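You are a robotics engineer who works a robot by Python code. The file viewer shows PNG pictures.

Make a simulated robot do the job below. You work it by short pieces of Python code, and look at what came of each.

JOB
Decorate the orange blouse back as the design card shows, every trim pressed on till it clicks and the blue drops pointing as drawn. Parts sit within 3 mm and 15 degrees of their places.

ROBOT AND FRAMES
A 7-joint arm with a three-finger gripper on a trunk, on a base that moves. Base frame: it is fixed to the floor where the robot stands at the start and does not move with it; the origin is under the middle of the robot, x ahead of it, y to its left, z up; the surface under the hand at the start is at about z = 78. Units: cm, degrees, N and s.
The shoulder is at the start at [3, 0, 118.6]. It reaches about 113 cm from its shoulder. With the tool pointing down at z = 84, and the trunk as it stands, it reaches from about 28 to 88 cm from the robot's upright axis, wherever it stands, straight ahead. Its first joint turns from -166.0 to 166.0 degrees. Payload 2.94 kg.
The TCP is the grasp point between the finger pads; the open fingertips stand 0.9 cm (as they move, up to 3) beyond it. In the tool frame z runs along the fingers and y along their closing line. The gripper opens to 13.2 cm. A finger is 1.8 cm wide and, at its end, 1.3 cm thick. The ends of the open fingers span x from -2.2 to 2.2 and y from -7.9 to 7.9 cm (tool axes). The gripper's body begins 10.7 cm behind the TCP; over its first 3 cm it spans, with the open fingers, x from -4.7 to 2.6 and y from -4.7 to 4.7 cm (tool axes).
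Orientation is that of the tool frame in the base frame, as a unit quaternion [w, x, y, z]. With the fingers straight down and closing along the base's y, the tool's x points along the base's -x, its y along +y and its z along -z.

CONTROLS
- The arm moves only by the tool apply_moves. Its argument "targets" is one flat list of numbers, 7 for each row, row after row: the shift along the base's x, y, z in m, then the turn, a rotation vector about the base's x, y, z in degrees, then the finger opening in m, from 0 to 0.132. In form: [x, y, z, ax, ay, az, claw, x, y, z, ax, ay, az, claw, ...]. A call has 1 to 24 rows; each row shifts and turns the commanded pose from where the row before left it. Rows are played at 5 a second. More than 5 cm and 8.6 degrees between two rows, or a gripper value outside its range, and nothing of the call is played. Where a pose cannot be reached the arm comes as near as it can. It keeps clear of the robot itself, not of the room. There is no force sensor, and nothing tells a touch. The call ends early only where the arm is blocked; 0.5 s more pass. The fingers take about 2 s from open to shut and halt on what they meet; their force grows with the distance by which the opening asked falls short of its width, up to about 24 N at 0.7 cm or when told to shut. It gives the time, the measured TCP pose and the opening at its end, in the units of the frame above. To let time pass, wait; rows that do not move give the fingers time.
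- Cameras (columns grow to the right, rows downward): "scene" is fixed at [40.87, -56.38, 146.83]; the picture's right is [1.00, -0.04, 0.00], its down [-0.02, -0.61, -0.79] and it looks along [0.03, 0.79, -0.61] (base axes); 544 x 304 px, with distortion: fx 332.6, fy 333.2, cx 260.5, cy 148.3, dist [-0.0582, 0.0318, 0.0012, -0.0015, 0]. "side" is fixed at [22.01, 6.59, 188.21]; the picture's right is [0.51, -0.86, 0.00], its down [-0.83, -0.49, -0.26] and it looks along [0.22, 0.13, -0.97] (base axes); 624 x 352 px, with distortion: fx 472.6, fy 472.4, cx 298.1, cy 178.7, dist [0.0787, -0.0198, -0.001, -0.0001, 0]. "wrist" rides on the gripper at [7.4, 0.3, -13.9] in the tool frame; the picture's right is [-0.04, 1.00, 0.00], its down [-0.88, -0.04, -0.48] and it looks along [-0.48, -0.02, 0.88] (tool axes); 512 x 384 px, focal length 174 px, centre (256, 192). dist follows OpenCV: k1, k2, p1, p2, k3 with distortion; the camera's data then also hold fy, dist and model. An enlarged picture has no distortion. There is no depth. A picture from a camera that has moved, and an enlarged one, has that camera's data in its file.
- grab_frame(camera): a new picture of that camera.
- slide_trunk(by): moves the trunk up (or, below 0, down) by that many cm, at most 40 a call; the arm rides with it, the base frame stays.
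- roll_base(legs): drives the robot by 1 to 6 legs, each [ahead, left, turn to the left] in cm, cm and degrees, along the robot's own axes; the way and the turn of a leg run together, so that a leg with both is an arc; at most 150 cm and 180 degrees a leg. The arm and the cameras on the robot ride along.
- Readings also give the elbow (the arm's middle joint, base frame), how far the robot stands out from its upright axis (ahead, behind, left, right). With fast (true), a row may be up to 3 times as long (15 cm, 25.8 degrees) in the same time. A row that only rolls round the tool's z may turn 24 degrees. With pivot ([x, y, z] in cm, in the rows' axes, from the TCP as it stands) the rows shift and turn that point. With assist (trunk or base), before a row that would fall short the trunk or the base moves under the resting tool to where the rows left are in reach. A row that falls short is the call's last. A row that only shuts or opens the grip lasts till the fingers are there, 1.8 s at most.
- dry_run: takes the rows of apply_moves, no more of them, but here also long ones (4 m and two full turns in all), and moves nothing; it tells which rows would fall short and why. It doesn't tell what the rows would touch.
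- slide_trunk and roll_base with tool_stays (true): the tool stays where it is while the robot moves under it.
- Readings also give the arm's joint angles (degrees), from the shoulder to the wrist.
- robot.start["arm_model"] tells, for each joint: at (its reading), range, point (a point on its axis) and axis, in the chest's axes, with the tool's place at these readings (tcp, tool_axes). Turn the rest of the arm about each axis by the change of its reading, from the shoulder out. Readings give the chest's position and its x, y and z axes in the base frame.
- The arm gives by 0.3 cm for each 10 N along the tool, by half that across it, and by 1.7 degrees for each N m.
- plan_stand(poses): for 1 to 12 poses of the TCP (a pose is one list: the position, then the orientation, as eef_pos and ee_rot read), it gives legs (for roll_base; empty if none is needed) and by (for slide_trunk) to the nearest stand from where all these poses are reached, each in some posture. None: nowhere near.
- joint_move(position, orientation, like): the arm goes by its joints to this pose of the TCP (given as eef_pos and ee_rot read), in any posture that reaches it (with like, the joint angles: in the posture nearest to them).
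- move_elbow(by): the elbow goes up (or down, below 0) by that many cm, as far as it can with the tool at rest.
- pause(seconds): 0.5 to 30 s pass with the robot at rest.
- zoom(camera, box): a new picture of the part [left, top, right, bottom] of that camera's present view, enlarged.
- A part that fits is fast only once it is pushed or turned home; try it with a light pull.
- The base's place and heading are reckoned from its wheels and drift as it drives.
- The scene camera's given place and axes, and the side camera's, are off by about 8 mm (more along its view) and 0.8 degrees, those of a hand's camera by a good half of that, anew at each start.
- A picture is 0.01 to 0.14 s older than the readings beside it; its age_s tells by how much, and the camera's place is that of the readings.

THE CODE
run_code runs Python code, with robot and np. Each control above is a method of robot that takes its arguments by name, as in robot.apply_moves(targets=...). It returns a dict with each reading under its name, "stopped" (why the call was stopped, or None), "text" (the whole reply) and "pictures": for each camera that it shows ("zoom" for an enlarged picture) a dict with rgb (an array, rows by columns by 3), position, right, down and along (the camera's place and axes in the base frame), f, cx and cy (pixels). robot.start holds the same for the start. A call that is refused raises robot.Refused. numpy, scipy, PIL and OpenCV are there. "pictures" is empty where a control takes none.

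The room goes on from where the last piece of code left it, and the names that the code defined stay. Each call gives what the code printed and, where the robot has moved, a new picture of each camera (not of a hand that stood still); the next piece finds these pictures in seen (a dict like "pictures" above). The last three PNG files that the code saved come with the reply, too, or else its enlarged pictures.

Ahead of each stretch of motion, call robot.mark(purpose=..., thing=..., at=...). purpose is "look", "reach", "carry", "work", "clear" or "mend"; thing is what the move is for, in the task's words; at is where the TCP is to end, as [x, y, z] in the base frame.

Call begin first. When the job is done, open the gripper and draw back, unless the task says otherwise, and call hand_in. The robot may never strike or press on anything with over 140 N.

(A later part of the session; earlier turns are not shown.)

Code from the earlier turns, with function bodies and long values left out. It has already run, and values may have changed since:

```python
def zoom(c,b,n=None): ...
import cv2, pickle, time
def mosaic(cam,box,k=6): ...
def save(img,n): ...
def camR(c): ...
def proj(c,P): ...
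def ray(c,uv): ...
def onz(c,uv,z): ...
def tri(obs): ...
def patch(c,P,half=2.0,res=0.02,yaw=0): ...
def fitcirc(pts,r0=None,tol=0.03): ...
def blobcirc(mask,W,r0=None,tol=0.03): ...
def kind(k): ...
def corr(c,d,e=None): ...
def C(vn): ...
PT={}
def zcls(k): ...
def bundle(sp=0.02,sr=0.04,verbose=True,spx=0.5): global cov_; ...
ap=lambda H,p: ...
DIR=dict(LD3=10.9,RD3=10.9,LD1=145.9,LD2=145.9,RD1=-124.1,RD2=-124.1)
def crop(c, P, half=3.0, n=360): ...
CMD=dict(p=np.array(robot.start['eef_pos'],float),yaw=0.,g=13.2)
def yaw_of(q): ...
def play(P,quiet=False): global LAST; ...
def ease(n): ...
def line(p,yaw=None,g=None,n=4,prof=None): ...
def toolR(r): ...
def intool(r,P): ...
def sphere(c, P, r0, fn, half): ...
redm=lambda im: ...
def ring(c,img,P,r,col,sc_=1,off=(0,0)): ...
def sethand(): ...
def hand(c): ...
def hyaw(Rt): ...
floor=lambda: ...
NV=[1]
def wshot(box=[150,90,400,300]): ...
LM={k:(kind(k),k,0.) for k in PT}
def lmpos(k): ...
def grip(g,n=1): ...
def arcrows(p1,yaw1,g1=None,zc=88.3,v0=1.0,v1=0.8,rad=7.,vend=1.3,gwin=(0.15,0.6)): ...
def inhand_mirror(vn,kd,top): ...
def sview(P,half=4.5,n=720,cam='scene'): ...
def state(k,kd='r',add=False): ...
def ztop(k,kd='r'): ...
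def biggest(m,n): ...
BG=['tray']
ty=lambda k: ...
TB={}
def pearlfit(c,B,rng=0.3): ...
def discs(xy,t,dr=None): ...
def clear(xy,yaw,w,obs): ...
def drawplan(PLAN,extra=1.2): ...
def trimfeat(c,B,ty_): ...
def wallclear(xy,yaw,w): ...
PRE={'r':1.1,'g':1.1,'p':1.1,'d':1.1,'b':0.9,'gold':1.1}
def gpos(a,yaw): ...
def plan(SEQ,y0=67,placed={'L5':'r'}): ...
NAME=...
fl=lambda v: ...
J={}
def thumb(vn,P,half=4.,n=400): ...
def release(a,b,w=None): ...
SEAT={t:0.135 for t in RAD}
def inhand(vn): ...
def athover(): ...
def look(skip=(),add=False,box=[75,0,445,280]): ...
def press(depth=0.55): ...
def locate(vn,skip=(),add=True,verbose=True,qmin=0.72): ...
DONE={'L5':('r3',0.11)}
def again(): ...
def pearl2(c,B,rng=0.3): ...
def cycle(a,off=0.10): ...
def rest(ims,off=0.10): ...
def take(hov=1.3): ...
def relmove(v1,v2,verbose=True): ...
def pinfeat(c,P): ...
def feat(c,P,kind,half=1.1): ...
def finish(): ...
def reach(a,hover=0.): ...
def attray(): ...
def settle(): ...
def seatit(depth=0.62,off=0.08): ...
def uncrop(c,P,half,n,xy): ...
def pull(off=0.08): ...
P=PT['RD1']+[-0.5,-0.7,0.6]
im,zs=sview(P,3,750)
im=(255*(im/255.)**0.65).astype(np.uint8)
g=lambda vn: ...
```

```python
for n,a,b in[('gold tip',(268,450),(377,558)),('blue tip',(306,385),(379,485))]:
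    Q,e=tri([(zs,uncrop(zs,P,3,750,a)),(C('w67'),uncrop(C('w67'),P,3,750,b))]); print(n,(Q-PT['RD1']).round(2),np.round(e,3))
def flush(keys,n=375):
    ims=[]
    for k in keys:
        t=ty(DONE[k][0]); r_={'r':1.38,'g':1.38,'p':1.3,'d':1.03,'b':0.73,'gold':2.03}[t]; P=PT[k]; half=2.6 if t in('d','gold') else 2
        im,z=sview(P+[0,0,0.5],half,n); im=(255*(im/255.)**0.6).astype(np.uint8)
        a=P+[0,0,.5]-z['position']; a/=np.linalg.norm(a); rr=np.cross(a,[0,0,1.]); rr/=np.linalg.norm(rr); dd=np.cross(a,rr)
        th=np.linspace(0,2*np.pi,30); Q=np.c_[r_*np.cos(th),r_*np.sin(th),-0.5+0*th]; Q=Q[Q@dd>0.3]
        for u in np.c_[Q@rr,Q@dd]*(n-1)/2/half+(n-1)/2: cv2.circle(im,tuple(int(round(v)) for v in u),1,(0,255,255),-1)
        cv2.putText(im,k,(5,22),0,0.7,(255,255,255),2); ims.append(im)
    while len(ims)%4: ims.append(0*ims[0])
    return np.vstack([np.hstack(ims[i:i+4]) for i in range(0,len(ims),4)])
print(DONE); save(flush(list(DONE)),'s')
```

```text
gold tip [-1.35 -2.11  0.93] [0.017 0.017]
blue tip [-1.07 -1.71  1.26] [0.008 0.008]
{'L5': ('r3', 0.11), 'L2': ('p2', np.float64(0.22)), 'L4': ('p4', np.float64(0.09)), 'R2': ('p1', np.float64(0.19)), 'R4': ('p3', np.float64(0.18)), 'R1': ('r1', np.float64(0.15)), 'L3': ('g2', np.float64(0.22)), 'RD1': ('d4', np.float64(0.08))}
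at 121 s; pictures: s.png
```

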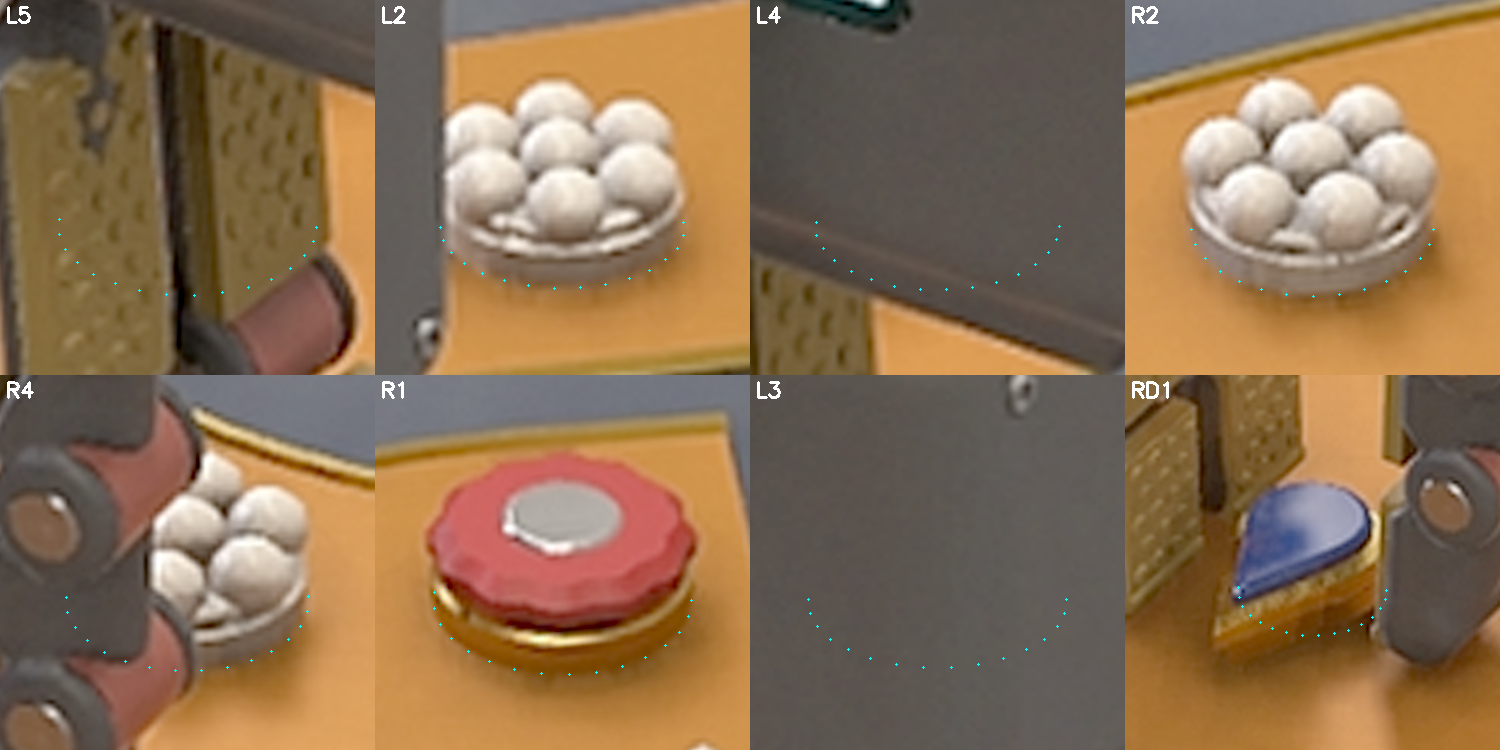

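```python
DONE.pop('RD1')
robot.mark(purpose='mend',thing=NAME['d'],at=fl(J['press']))
play([np.r_[CMD['p']+[0,0,0.08],CMD['yaw'],CMD['g']],np.r_[CMD['p']+[0,0,0.08],CMD['yaw'],1.25]])
again()
press(0.8); im=sview(PT['RD1']+[0,0,1.],4,400)[0]
def letgo(off=0.40):
    a,b,t=J['a'],J['b'],J['t']; z=J['press'][2]-off; v0='w%d'%NV[0]
    robot.mark(purpose='clear',thing=NAME[t],at=fl(J['press']))
    play([np.r_[CMD['p'][:2],z,CMD['yaw'],CMD['g']],np.r_[CMD['p'][:2],z,CMD['yaw'],CMD['g']],np.r_[CMD['p'][:2],z,CMD['yaw'],J['w']+0.95]])
    vn,p,Rt=look(skip=[b]); relmove(v0,vn); BG[0]='bl'
    B,d,q=trimfeat(C(vn),PT[b]+[0,0,SEAT[t]],t); print(b,'released: off place',(B-PT[b])[:2].round(2),'dir err',None if d is None else round((d-DIR[b]+180)%360-180,1),q)
    return vn
vn=letgo()
P=PT['RD1']+[-0.5,-0.7,0.6]
im,zs=sview(P,3,750); im=(255*(im/255.)**0.65).astype(np.uint8)
save(np.hstack([im,g(vn)]),'s')
```

```text
t 122.1 cmd [42.41 30.74 83.35 55.41  1.25] err [-0.    0.08  0.11] yawerr 0.39 tilt [-0.25 -0.26] w 2.12 stop None
t 123.0 cmd [42.41 30.74 84.53 55.41  1.25] err [-0.19  0.18  0.17] yawerr 0.39 tilt [-0.25 -0.26] w 2.12 stop None
  w68 11 marks, max px 1.3 hand-cmd [-0.07  0.24  0.22]
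in hand [-0.03 -0.01  2.56] was [-0.07 -0.01  2.56] (np.float64(0.84), np.float64(0.36), np.float64(2.03)) to go [-0.02 -0.02 -1.25] turn 0.2 w 2.12
t 124.7 cmd [42.39 30.72 82.47 55.41  1.25] err [-0.03  0.17  0.78] yawerr 0.28 tilt [-0.15 -0.21] w 2.12 stop None
  w69 10 marks, max px 1.8 hand-cmd [-0.05  0.24  1.04]
pressed: trim-seat [0.02 0.01 0.02] in hand [-0.03 -0.01  2.56] -124.35597308001272 deflection 0.82
t 125.9 cmd [42.39 30.72 83.12 55.41  3.05] err [-0.07  0.15  0.34] yawerr 0.13 tilt [-0.05 -0.15] w 2.99 stop None
  w70 10 marks, max px 1.6 hand-cmd [-0.04  0.16  0.43]
  tracked 54 median px 0.09 hand moved [ 0.017 -0.076  0.039]
RD1 released: off place [ 0.03 -0.04] dir err 0.6 (np.float64(0.83), np.float64(0.38), np.float64(2.04))
at 126 s; pictures: scene, wrist, side, s.png
```

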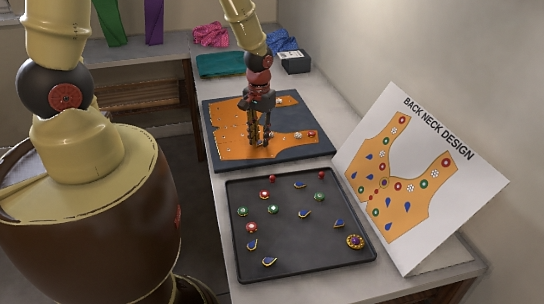

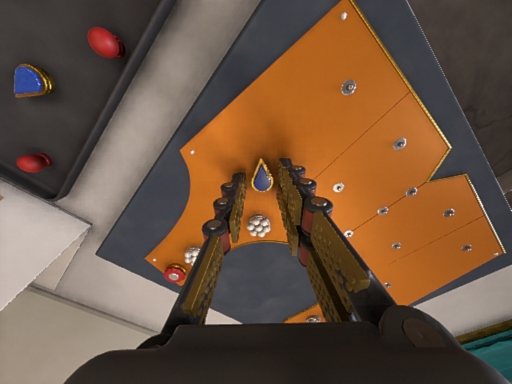

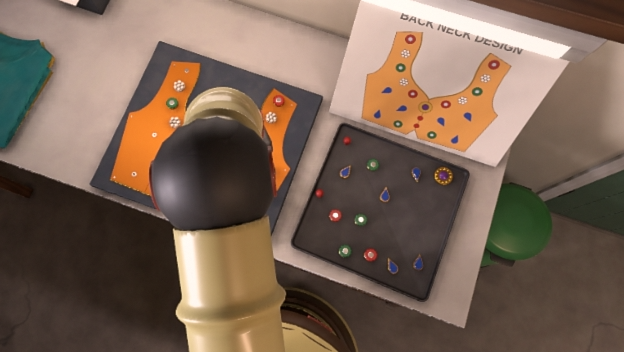

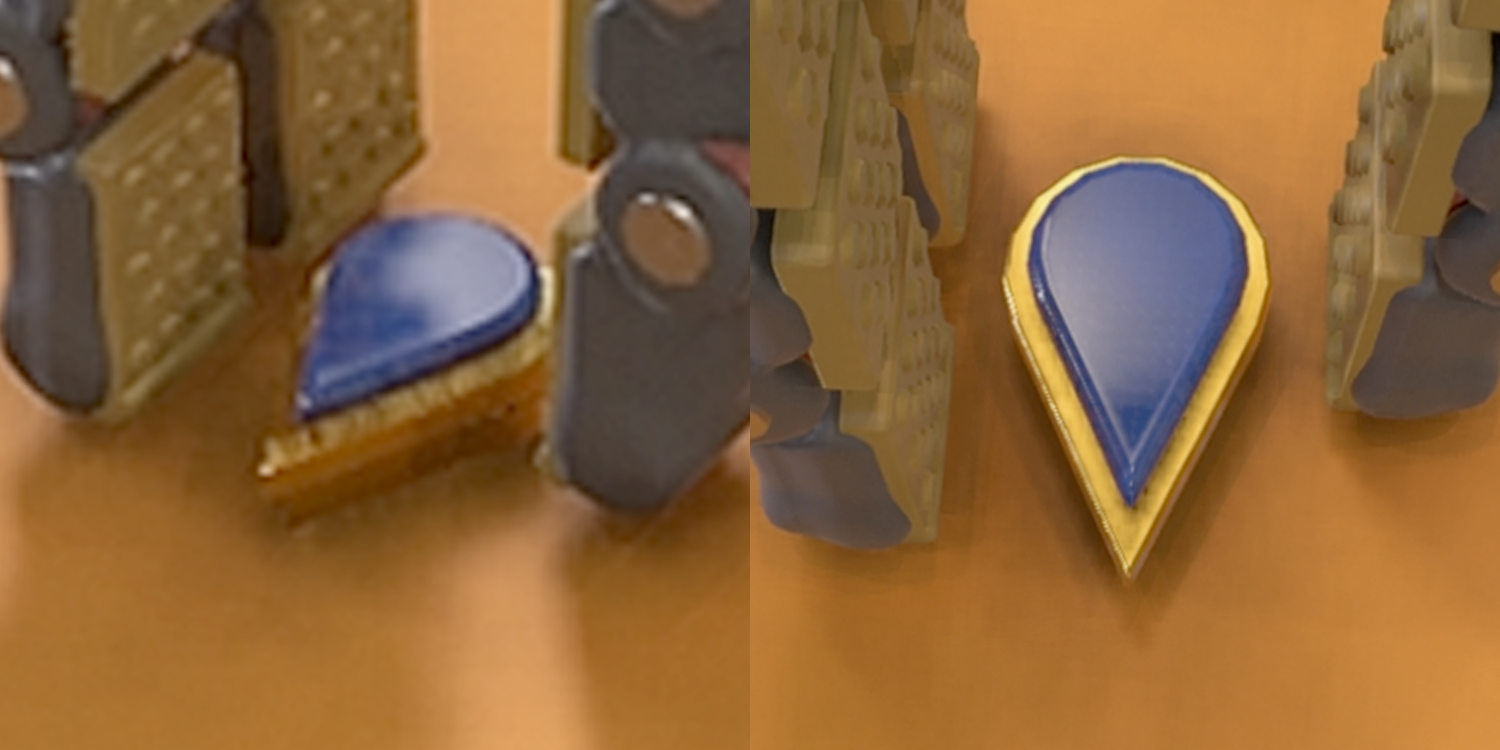

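```python
Q,e=tri([(zs,uncrop(zs,P,3,750,(264,470))),(C(vn),uncrop(C(vn),P,3,750,(379,574)))]); print('tip',(Q-PT['RD1']).round(2),np.round(e,3))
DONE['RD1']=('d4',None); LM.pop('RD1',None)
def sv(b):
    im=sview(PT[b]+[0,0,0.7],3,450)[0]; im=(255*(im/255.)**0.7).astype(np.uint8)
    for y in range(25,450,25): im[y,::9]=(0,255,255)
    return im
def place(depth=0.7,off=0.19):
    b,t=J['b'],J['t']
    press(depth); i0=sv(b); save(i0,'s'); assert abs(J['gap']).max()<0.2
    pull(off); assert J['rise']<0.04,'came up'
    vn=letgo(0.36); save(np.hstack([i0,sv(b),thumb(vn,PT[b]+[0,0,.8],3,450)]),'s')
    DONE[b]=(J['a'],None); LM.pop(b,None)
    if t in('r','g'): LM[b]=(t,b,1.105)
def letgo(off=0.36):
    a,b,t=J['a'],J['b'],J['t']; z=J['press'][2]-off; v0='w%d'%NV[0]
    robot.mark(purpose='clear',thing=NAME[t],at=fl(J['press']))
    play([np.r_[CMD['p'][:2],z,CMD['yaw'],CMD['g']],np.r_[CMD['p'][:2],z,CMD['yaw'],J['w']+0.95]])
    vn,p,Rt=look(skip=[b]); relmove(v0,vn); BG[0]='bl'
    B,d,q=trimfeat(C(vn),PT[b]+[0,0,SEAT[t]],t); print(b,'released: off place',(B-PT[b])[:2].round(2),'dir err',None if d is None else round((d-DIR[b]+180)%360-180,1),q)
    return vn
def fetch(a):
    vn=reach(a); ims=[thumb(vn,TB[a]+[0,0,.7])]; save(ims[0],'f'); settle()
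    ims.append(take()); save(np.hstack(ims),'f')
    assert np.linalg.norm(J['go'][:2])<0.45 and abs(J['dd'])<8
assert Q[2]-PT['RD1'][2]<0.83
fetch('d2'); place()
```

```text
tip [-1.39 -2.19  0.8 ] [0.015 0.015]
t 129.1 cmd [61.84 -2.38 81.46 33.5   3.25] err [-0.01  0.24  0.18] yawerr 0.22 tilt [ 0.1  -0.33] w 3.27 stop None
  w71 1 marks, max px 0.0 hand-cmd [0.03 0.29 0.26]
trim seen [0.02 0.05 0.  ] -146.30155717944993 (np.float64(0.86), np.float64(0.54), np.float64(2.03)) hand-target [ 0.16  0.13 -0.05]
t 130.6 cmd [61.84 -2.38 81.46 33.5   1.25] err [-0.03  0.26  0.15] yawerr 0.22 tilt [-0.03  0.11] w 2.12 stop None
  w72 1 marks, max px 0.0 hand-cmd [-0.02  0.29  0.27]
gripped: hand moved [-0.05 -0.01  0.  ] trim moved [-0.    0.03  0.  ] -145.6437467163858
t 134.1 cmd [36.58 36.42 84.53 55.04  1.25] err [-0.23  0.13  0.08] yawerr -0.02 tilt [ 0.21 -0.15] w 2.12 stop None
  w73 7 marks, max px 0.4 hand-cmd [-0.04  0.22  0.33]
in hand [ 0.06 -0.    2.58] was [0.09 0.   2.58] (np.float64(0.84), np.float64(0.31), np.float64(2.03)) to go [-0.04 -0.02 -1.35] turn 0.9 w 2.12
t 135.7 cmd [36.54 36.4  82.49 55.04  1.25] err [-0.09  0.13  0.83] yawerr -0.02 tilt [ 0.21 -0.15] w 2.12 stop None
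  w74 7 marks, max px 0.4 hand-cmd [-0.01  0.25  0.99]
pressed: trim-seat [ 0.03  0.03 -0.04] in hand [0.06 0.   2.58] -125.01121744773673 deflection 0.66
t 136.8 cmd [36.54 36.4  83.29 55.04  1.25] err [-0.09  0.13  0.03] yawerr 0.14 tilt [ 0.11 -0.2 ] w 2.12 stop None
  w75 7 marks, max px 0.4 hand-cmd [-0.01  0.25  0.19]
  tracked 128 median px 0.21 hand moved [-0.    -0.001  0.   ]
pulled: in hand [0.06 0.   2.58] -125.04370453251136
t 137.7 cmd [36.54 36.4  83.12 55.04  3.07] err [-0.03  0.06  0.29] yawerr 0.14 tilt [ 0.11 -0.2 ] w 3.15 stop None
  w76 8 marks, max px 0.9 hand-cmd [0.05 0.23 0.36]
  tracked 122 median px 0.11 hand moved [ 0.055 -0.023 -0.004]
RD2 released: off place [0.03 0.01] dir err -1.3 (np.float64(0.84), np.float64(0.34), np.float64(2.02))
at 138 s; pictures: scene, wrist, side, f.png, s.png
```

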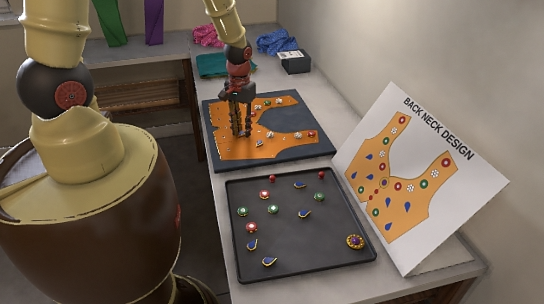

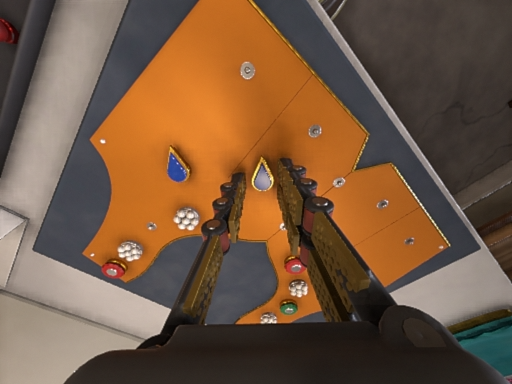

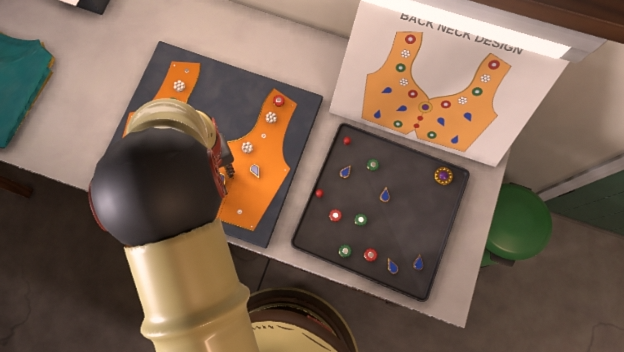

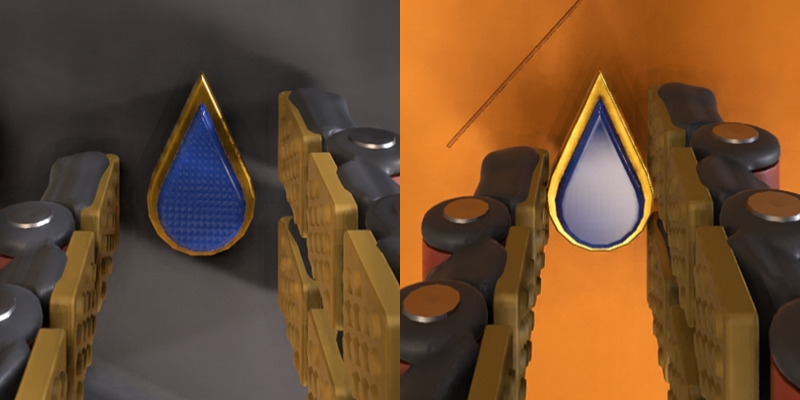

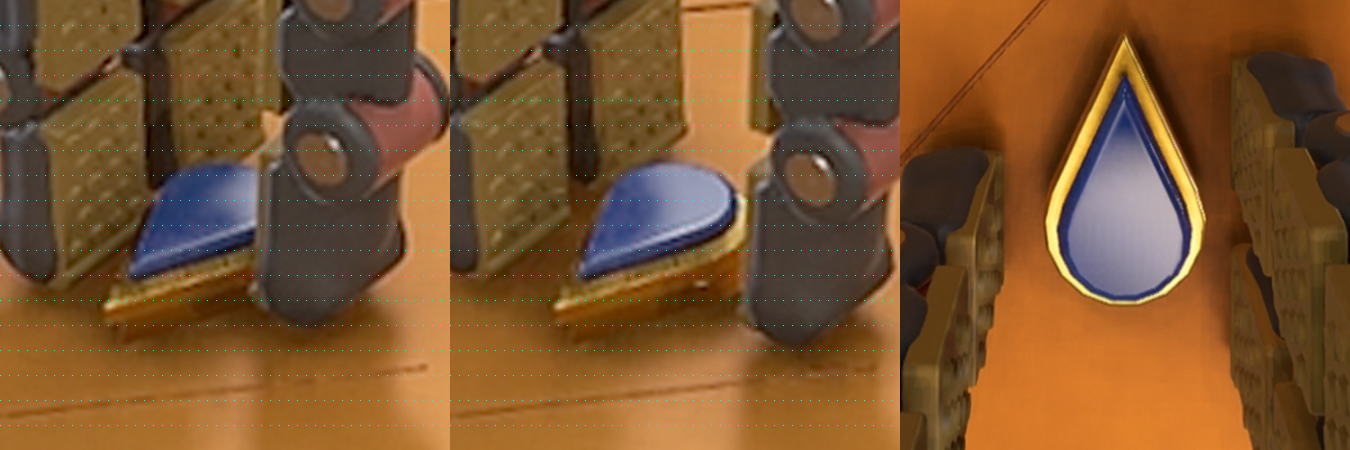

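```python
vn='w%d'%NV[0]; rows=[]; KEEP={}
for k in['RD1','RD2']:
    P=PT[k]+[-0.5,-0.7,0.6]; im,zs=sview(P,2.5,700); KEEP[k]=(P,zs)
    rows.append(np.hstack([(255*(i/255.)**0.65).astype(np.uint8) for i in(im,crop(C(vn),P,2.5,700)[0])]))
save(np.vstack(rows),'s')
```

```text
at 138 s; pictures: s.png
```

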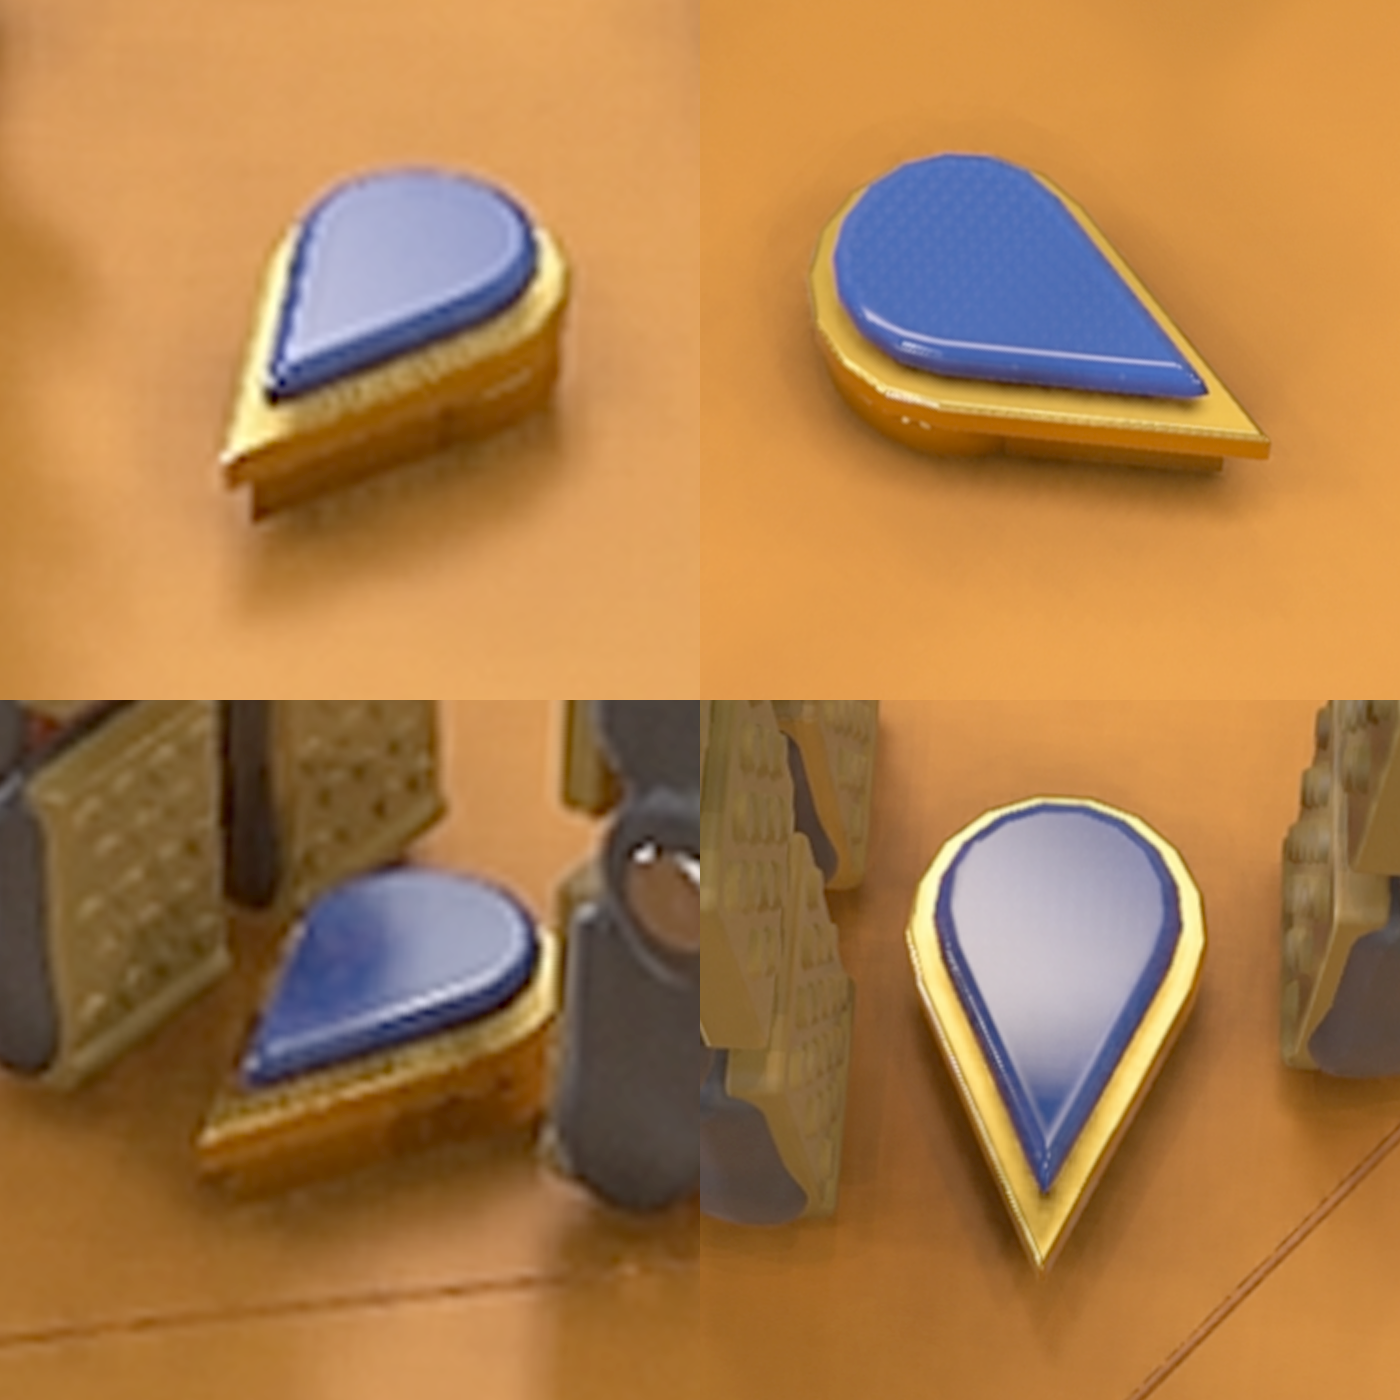

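```python
for k,n,a,b in[('RD1','gold tip',(222,461),(570,440)),('RD1','foot',(252,524),(523,471)),('RD2','gold tip',(198,447),(341,566))]:
    P,zs=KEEP[k]; Q,e=tri([(zs,uncrop(zs,P,2.5,700,a)),(C(vn),uncrop(C(vn),P,2.5,700,b))]); print(k,n,(Q-PT[k]).round(2),np.round(e,3))
for k in['RD1','RD2']:
    P,zs=KEEP[k]
    for c in(zs,C(vn)):
        try: print(k,[np.round(x,2) for x in (lambda o:((o[0]-PT[k])[:2],o[1],o[2]))(trimfeat(c,PT[k]+[0,0,0.135],'d'))])
        except Exception as e: print(e)
save(np.zeros((8,8,3),np.uint8),'s')
```

```text
RD1 gold tip [-1.41 -2.21  0.78] [0.027 0.027]
RD1 foot [-1.21 -1.94 -0.01] [0.009 0.009]
RD2 gold tip [-1.47 -2.06  0.7 ] [0.044 0.044]
RD1 [array([-0.01, -0.05]), np.float64(-121.97), array([0.85, 0.49, 1.94])]
RD1 [array([ 0.02, -0.07]), np.float64(-125.04), array([0.88, 0.54, 1.99])]
RD2 [array([-0.1 , -0.05]), np.float64(-123.27), array([0.87, 0.41, 1.92])]
RD2 [array([0.03, 0.01]), np.float64(-125.42), array([0.84, 0.34, 2.02])]
at 138 s; pictures: s.png
```

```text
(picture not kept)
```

```python
rows=[]
for k,vs in[('RD1',['w69','w70']),('RD2',['w75','w76'])]:
    ims=[]
    for v in vs:
        im,W=patch(C(v),PT[k]+[0,0,0.76],3,0.012,yaw=-124.1); im=(255*(im/255.)**0.65).astype(np.uint8); ims.append(im)
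    a,b=[cv2.cvtColor(i,cv2.COLOR_RGB2GRAY) for i in ims]; o=np.stack([a,b,b],-1)
    for im in ims: cv2.circle(im,(250,250),int(1.08/0.012),(0,255,255),1); cv2.circle(im,(250,250-int(2.5/0.012)),2,(255,0,0),-1)
    rows.append(np.hstack(ims+[o]))
save(np.vstack(rows),'s')
```

```text
at 138 s; pictures: s.png
```

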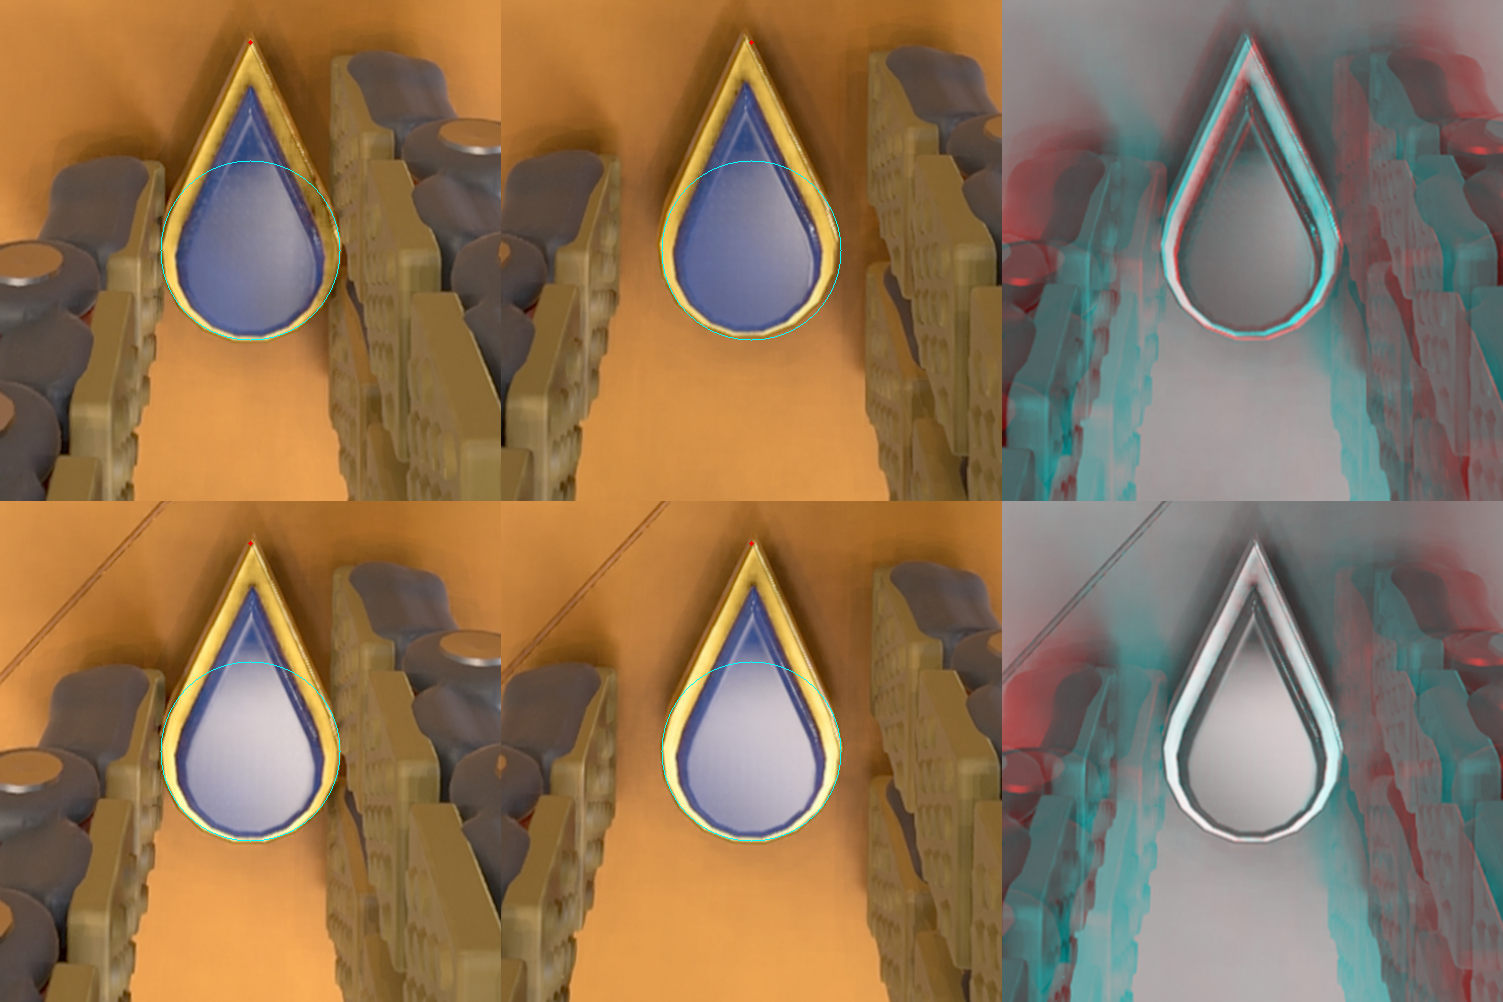

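```python
J.clear(); J.update(a='d4',b='RD1',t='d',w=2.12)
tgt=PT['RD1']+[0.02,-0.05,2.72]
robot.mark(purpose='mend',thing=NAME['d'],at=fl(tgt))
play(arcrows(tgt-np.array([-0.03,0.21,0.32]),56,3.1,zc=86.3,v0=1.2,v1=1.2))
vn,p,Rt=look(skip=['RD1']); BG[0]='bl'; B,d,q=trimfeat(C(vn),PT['RD1']+[0,0,0.135],'d'); print((B-PT['RD1']).round(2),d,q,'in hand',((B-p)@Rt).round(2),hyaw(Rt))
J['h']=(B-p)@Rt; v_before=vn
save(np.hstack([sv('RD1'),thumb(vn,PT['RD1']+[0,0,.8],3,450)]),'s')
```

```text
t 139.3 cmd [42.38 30.71 83.2  56.    3.1 ] err [-0.12 -0.02  0.18] yawerr 0.05 tilt [ 0.05 -0.1 ] w 3.15 stop None
  w77 8 marks, max px 1.9 hand-cmd [-0.02  0.1   0.29]
[ 0.04 -0.05  0.14] -123.58042936651115 (np.float64(0.84), np.float64(0.37), np.float64(2.03)) in hand [-0.11  0.05  2.56] 56.085392026405394
at 139 s; pictures: scene, wrist, side, s.png
```

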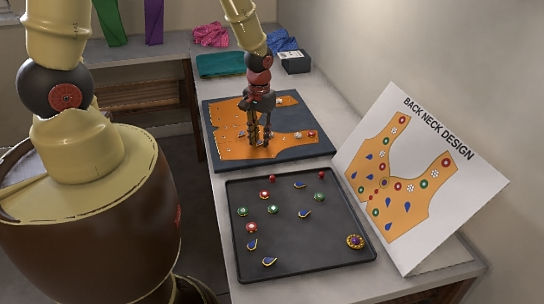

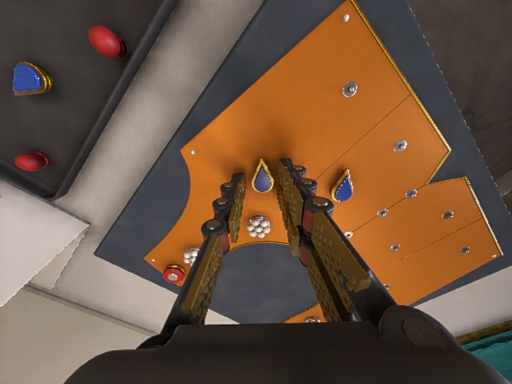

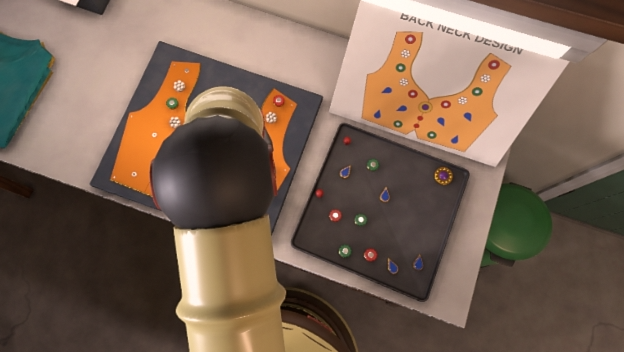

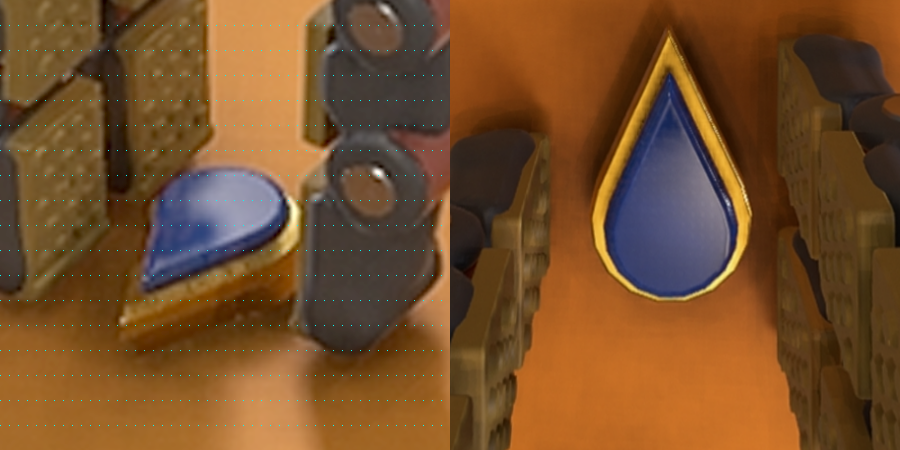

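```python
q=CMD['p']+Rt@[-0.14,0.05,0]+[0,0,-0.04]
robot.mark(purpose='work',thing=NAME['d'],at=fl(q+[0,0.1,0.3]))
play([np.r_[q,56,3.1],np.r_[q,56,1.7]])
vn,p,Rt=look(skip=['RD1']); J['press']=p; B,d,qq=trimfeat(C(vn),PT['RD1']+[0,0,0.135],'d'); J['h']=(B-p)@Rt; print((B-PT['RD1']).round(2),d,J['h'].round(2)); i0=sv('RD1'); v_grip=vn
z1=p[2]-0.2; v0=vn
play([np.r_[CMD['p'][:2],z,56,1.7] for z in(z1-0.05,z1,z1)])
vn,p,Rt=look(skip=['RD1']); J['rise']=relmove(v0,vn)[2]
def cmpv(k,vs,yaw,h=0.76):
    ims=[(255*(patch(C(v),PT[k]+[0,0,h],3,0.0134,yaw=yaw)[0]/255.)**0.65).astype(np.uint8) for v in vs]
    a,b=[cv2.cvtColor(i,cv2.COLOR_RGB2GRAY) for i in ims]; return cv2.resize(np.stack([a,b,b],-1),(450,450))
save(np.hstack([i0,sv('RD1'),cmpv('RD1',[v_before,v_grip],-124.1)]),'s')
```

```text
t 140.8 cmd [42.42 30.85 83.16 56.    1.7 ] err [-0.03  0.16  0.21] yawerr 0.05 tilt [-0.15 -0.21] w 2.11 stop None
  w78 9 marks, max px 1.9 hand-cmd [-0.01  0.2   0.29]
[0.02 0.02 0.14] -123.19984740808574 [0.07 0.   2.51]
t 141.7 cmd [42.42 30.85 83.25 56.    1.7 ] err [-0.11  0.09  0.23] yawerr 0.05 tilt [-0.2  -0.11] w 2.11 stop None
  w79 9 marks, max px 1.5 hand-cmd [-0.02  0.1   0.35]
  tracked 59 median px 0.11 hand moved [-0.003 -0.091  0.154]
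at 142 s; pictures: scene, wrist, side, s.png
```

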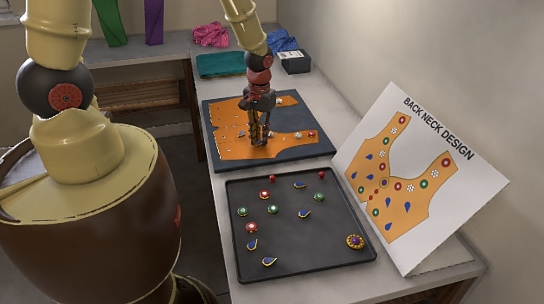

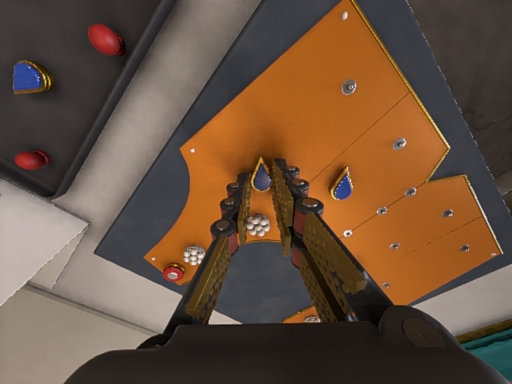

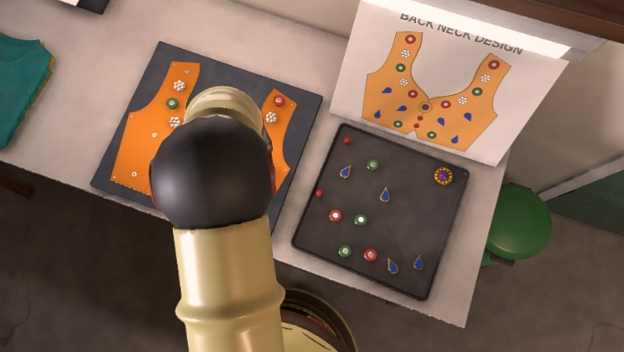

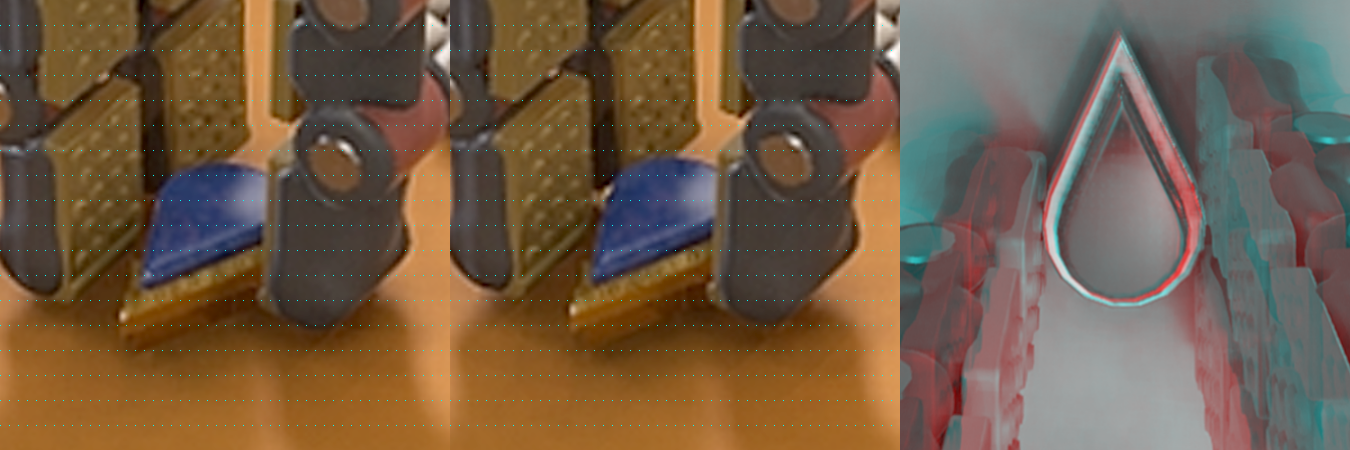

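```python
play([np.r_[CMD['p']+[0,0,z],56,1.25] for z in(0.1,0.5,0.95,1.1)])
athover()
press(1.0); i0=sv('RD1'); vp='w%d'%NV[0]
pull(0.22); print(J['rise'])
save(np.hstack([i0,sv('RD1'),cmpv('RD1',[vp,J['pv']],-124.1)]),'s')
for v in(J['hv'],vp,J['pv']): p,Rt=hand(C(v)); print(v,(p-PT['RD1']).round(2),round(hyaw(Rt),2),np.degrees(Rt[:2,2]).round(2))
```

```text
t 142.8 cmd [42.42 30.85 84.35 56.    1.25] err [-0.08  0.06  0.04] yawerr 0.05 tilt [-0.3  -0.16] w 2.11 stop None
  w80 10 marks, max px 1.6 hand-cmd [-0.02  0.12  0.23]
in hand [ 0.08 -0.    2.51] was [0.07 0.   2.51] (np.float64(0.84), np.float64(0.54), np.float64(2.02)) to go [-0.01  0.07 -1.13] turn -1.1 w 2.11
t 144.5 cmd [42.4  30.92 82.22 54.92  1.25] err [-0.05  0.02  1.15] yawerr 0.11 tilt [-0.25 -0.26] w 2.11 stop None
  w81 9 marks, max px 1.6 hand-cmd [-0.    0.14  1.21]
pressed: trim-seat [ 0.02  0.02 -0.01] in hand [ 0.07 -0.    2.51] -123.8932641758327 deflection 0.99
t 145.6 cmd [42.4  30.92 83.22 54.92  1.25] err [-0.04  0.02  0.13] yawerr 0.11 tilt [-0.41 -0.21] w 2.11 stop None
  w82 9 marks, max px 1.8 hand-cmd [0.   0.14 0.2 ]
  tracked 57 median px 0.11 hand moved [ 0.005 -0.001 -0.018]
pulled: in hand [ 0.07 -0.    2.51] -124.1478755978506
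-0.018176546784332004
w80 [0.07 0.   3.77] 55.97 [-0.2  -0.12]
w81 [0.07 0.09 2.63] 54.96 [-0.2  -0.24]
w82 [0.07 0.09 2.62] 55.01 [-0.29 -0.19]
at 146 s; pictures: scene, wrist, side, s.png
```

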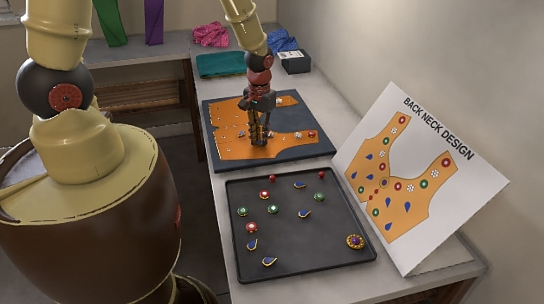

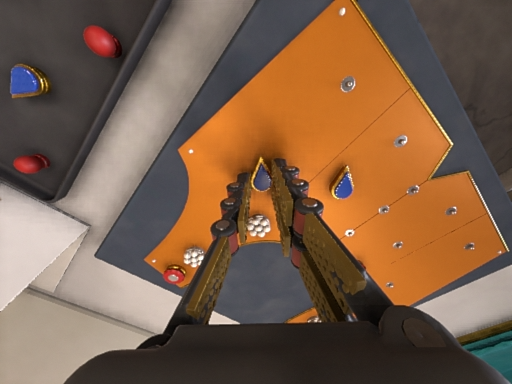

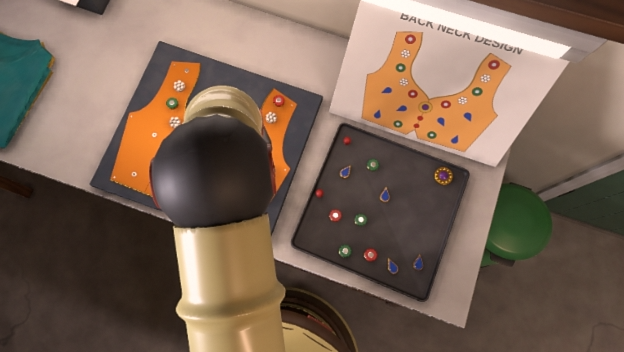

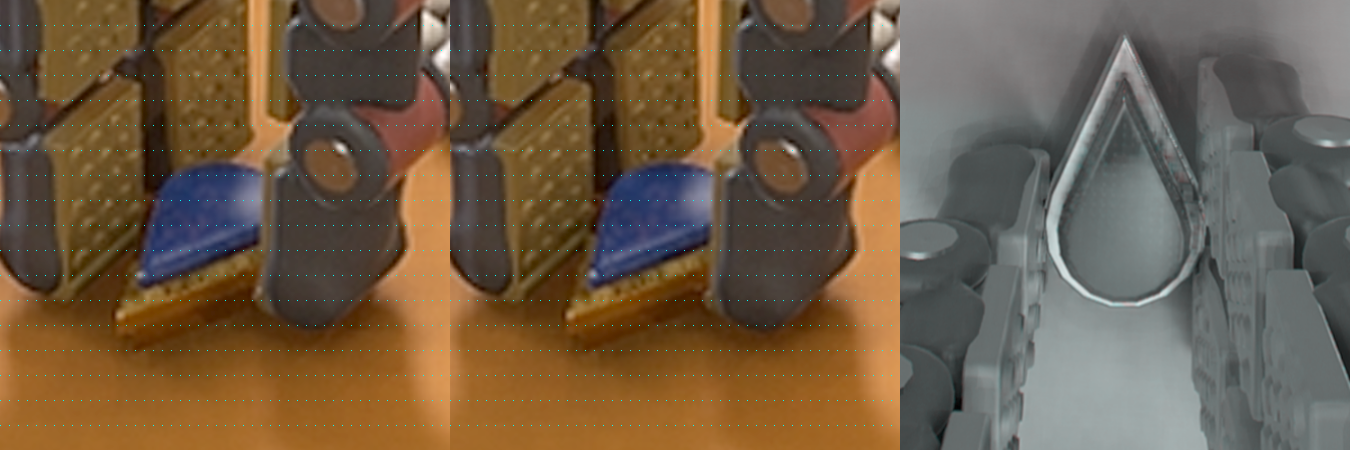

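```python
def letgo(off=0.48):
    a,b,t=J['a'],J['b'],J['t']; z=J['press'][2]-off; v0='w%d'%NV[0]
    robot.mark(purpose='clear',thing=NAME[t],at=fl(J['press']))
    play([np.r_[CMD['p'][:2],z,CMD['yaw'],CMD['g']],np.r_[CMD['p'][:2],z,CMD['yaw'],J['w']+0.95]])
    vn,p,Rt=look(skip=[b]); relmove(v0,vn); BG[0]='bl'
    B,d,q=trimfeat(C(vn),PT[b]+[0,0,SEAT[t]],t); print(b,'released: off place',(B-PT[b])[:2].round(2),'dir err',None if d is None else round((d-DIR[b]+180)%360-180,1),q)
    return vn
i0=sv('RD1'); vn=letgo(0.5)
save(np.hstack([i0,sv('RD1'),cmpv('RD1',[J['pv'],vn],-124.1)]),'s')
```

```text
t 146.5 cmd [42.4  30.92 82.94 54.92  3.07] err [-0.06  0.25  0.23] yawerr 0.11 tilt [-0.05  0.1 ] w 3.06 stop None
  w83 9 marks, max px 1.7 hand-cmd [-0.03  0.29  0.3 ]
  tracked 50 median px 0.12 hand moved [-0.031  0.146 -0.163]
RD1 released: off place [0.02 0.02] dir err -0.1 (np.float64(0.84), np.float64(0.54), np.float64(2.03))
at 147 s; pictures: scene, wrist, side, s.png
```

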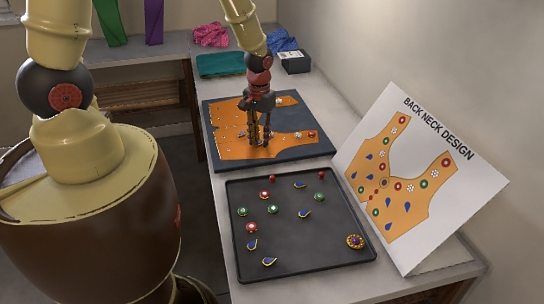

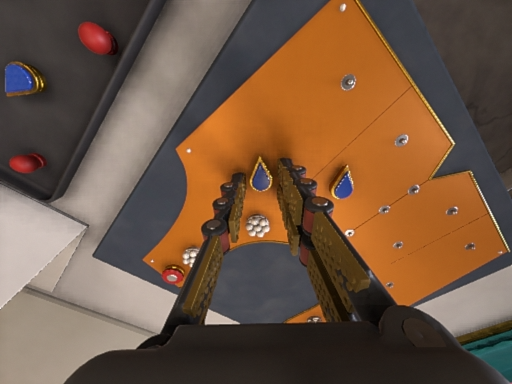

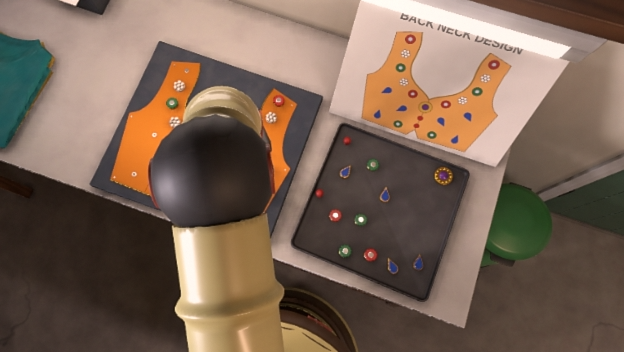

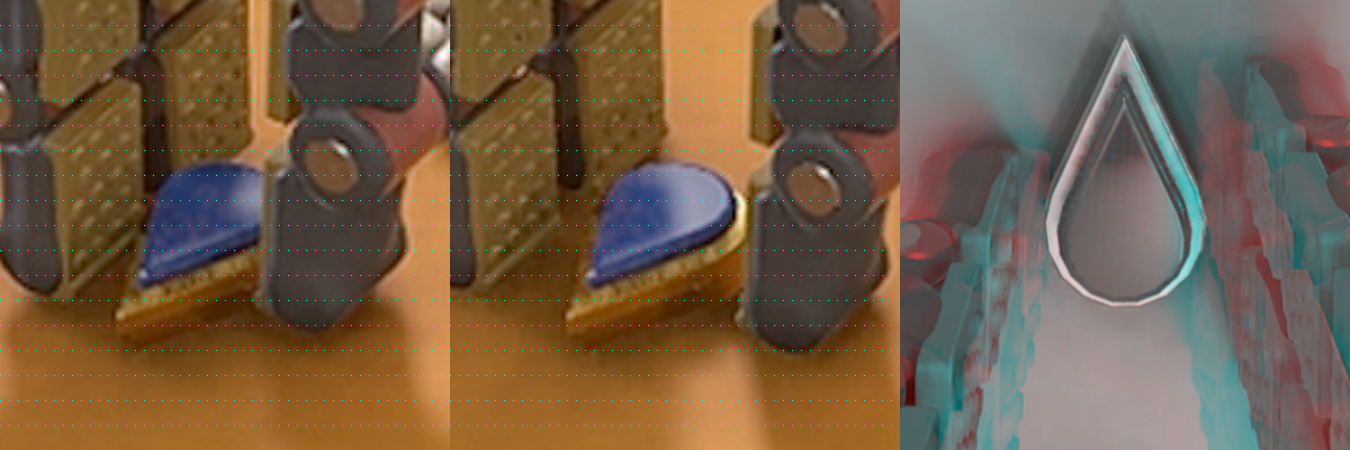

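```python
def place(depth=0.9,off=0.16):
    b,t=J['b'],J['t']
    press(depth); i0=sv(b); save(i0,'s'); assert abs(J['gap']).max()<0.2
    pull(off); assert J['rise']<0.04,'came up'
    vn=letgo(0.45); save(np.hstack([i0,sv(b),cmpv(b,[J['pv'],vn],CMD['yaw']+180,{'d':0.76,'b':1.43,'gold':1.0}.get(t,1.0))]),'s')
    DONE[b]=(J['a'],None); LM.pop(b,None)
    if t in('r','g'): LM[b]=(t,b,1.105)
def descend():
    e=J['tgt']-J['p']; e[:2]+=(J['B']-TB[J['a']])[:2]; assert np.linalg.norm(e[:2])<0.4
    q=CMD['p']+e; play([np.r_[q+[0,0,z],CMD['yaw'],CMD['g']] for z in(-e[2]*0.8,-e[2]*0.45,-e[2]*0.12,0)])
    return attray()
def foot(vn,a,yaw,w,z=1.0):
    im,W=patch(C(vn),np.r_[TB[a][:2],floor()+z],5,0.02); im=(255*(im/255.)**0.6).astype(np.uint8)
    px=lambda p:(int((TB[a][1]+5-p[1])/0.02),int((TB[a][0]+5-p[0])/0.02)); c,s=np.cos(np.radians(yaw)),np.sin(np.radians(yaw))
    for hx,y0,y1 in[(2.2,w/2,w/2+1.35),(0.9,-w/2-1.35,-w/2)]:
        cv2.polylines(im,[np.array([px(gpos(a,yaw)+[c*x-s*y,s*x+c*y]) for x,y in[(-hx,y0),(hx,y0),(hx,y1),(-hx,y1)]])],True,(255,255,0),1,cv2.LINE_AA)
    return im
PRE['d']=1.0
vn=reach('d5',hover=1.4); save(np.hstack([foot(vn,'d5',CMD['yaw'],CMD['g']),foot('st','d5',CMD['yaw'],CMD['g'])]),'f')
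```

```text
t 149.9 cmd [38.99 -8.28 82.86 53.6   3.15] err [-0.13  0.09  0.22] yawerr 0.04 tilt [-0.26 -0.  ] w 3.06 stop None
  w84 1 marks, max px 0.0 hand-cmd [0.   0.18 0.26]
trim seen [-0.02  0.08  0.  ] 51.21517162336489 (np.float64(0.85), np.float64(0.37), np.float64(2.0)) hand-target [0.13 0.02 1.35]
at 150 s; pictures: scene, wrist, side, f.png
```

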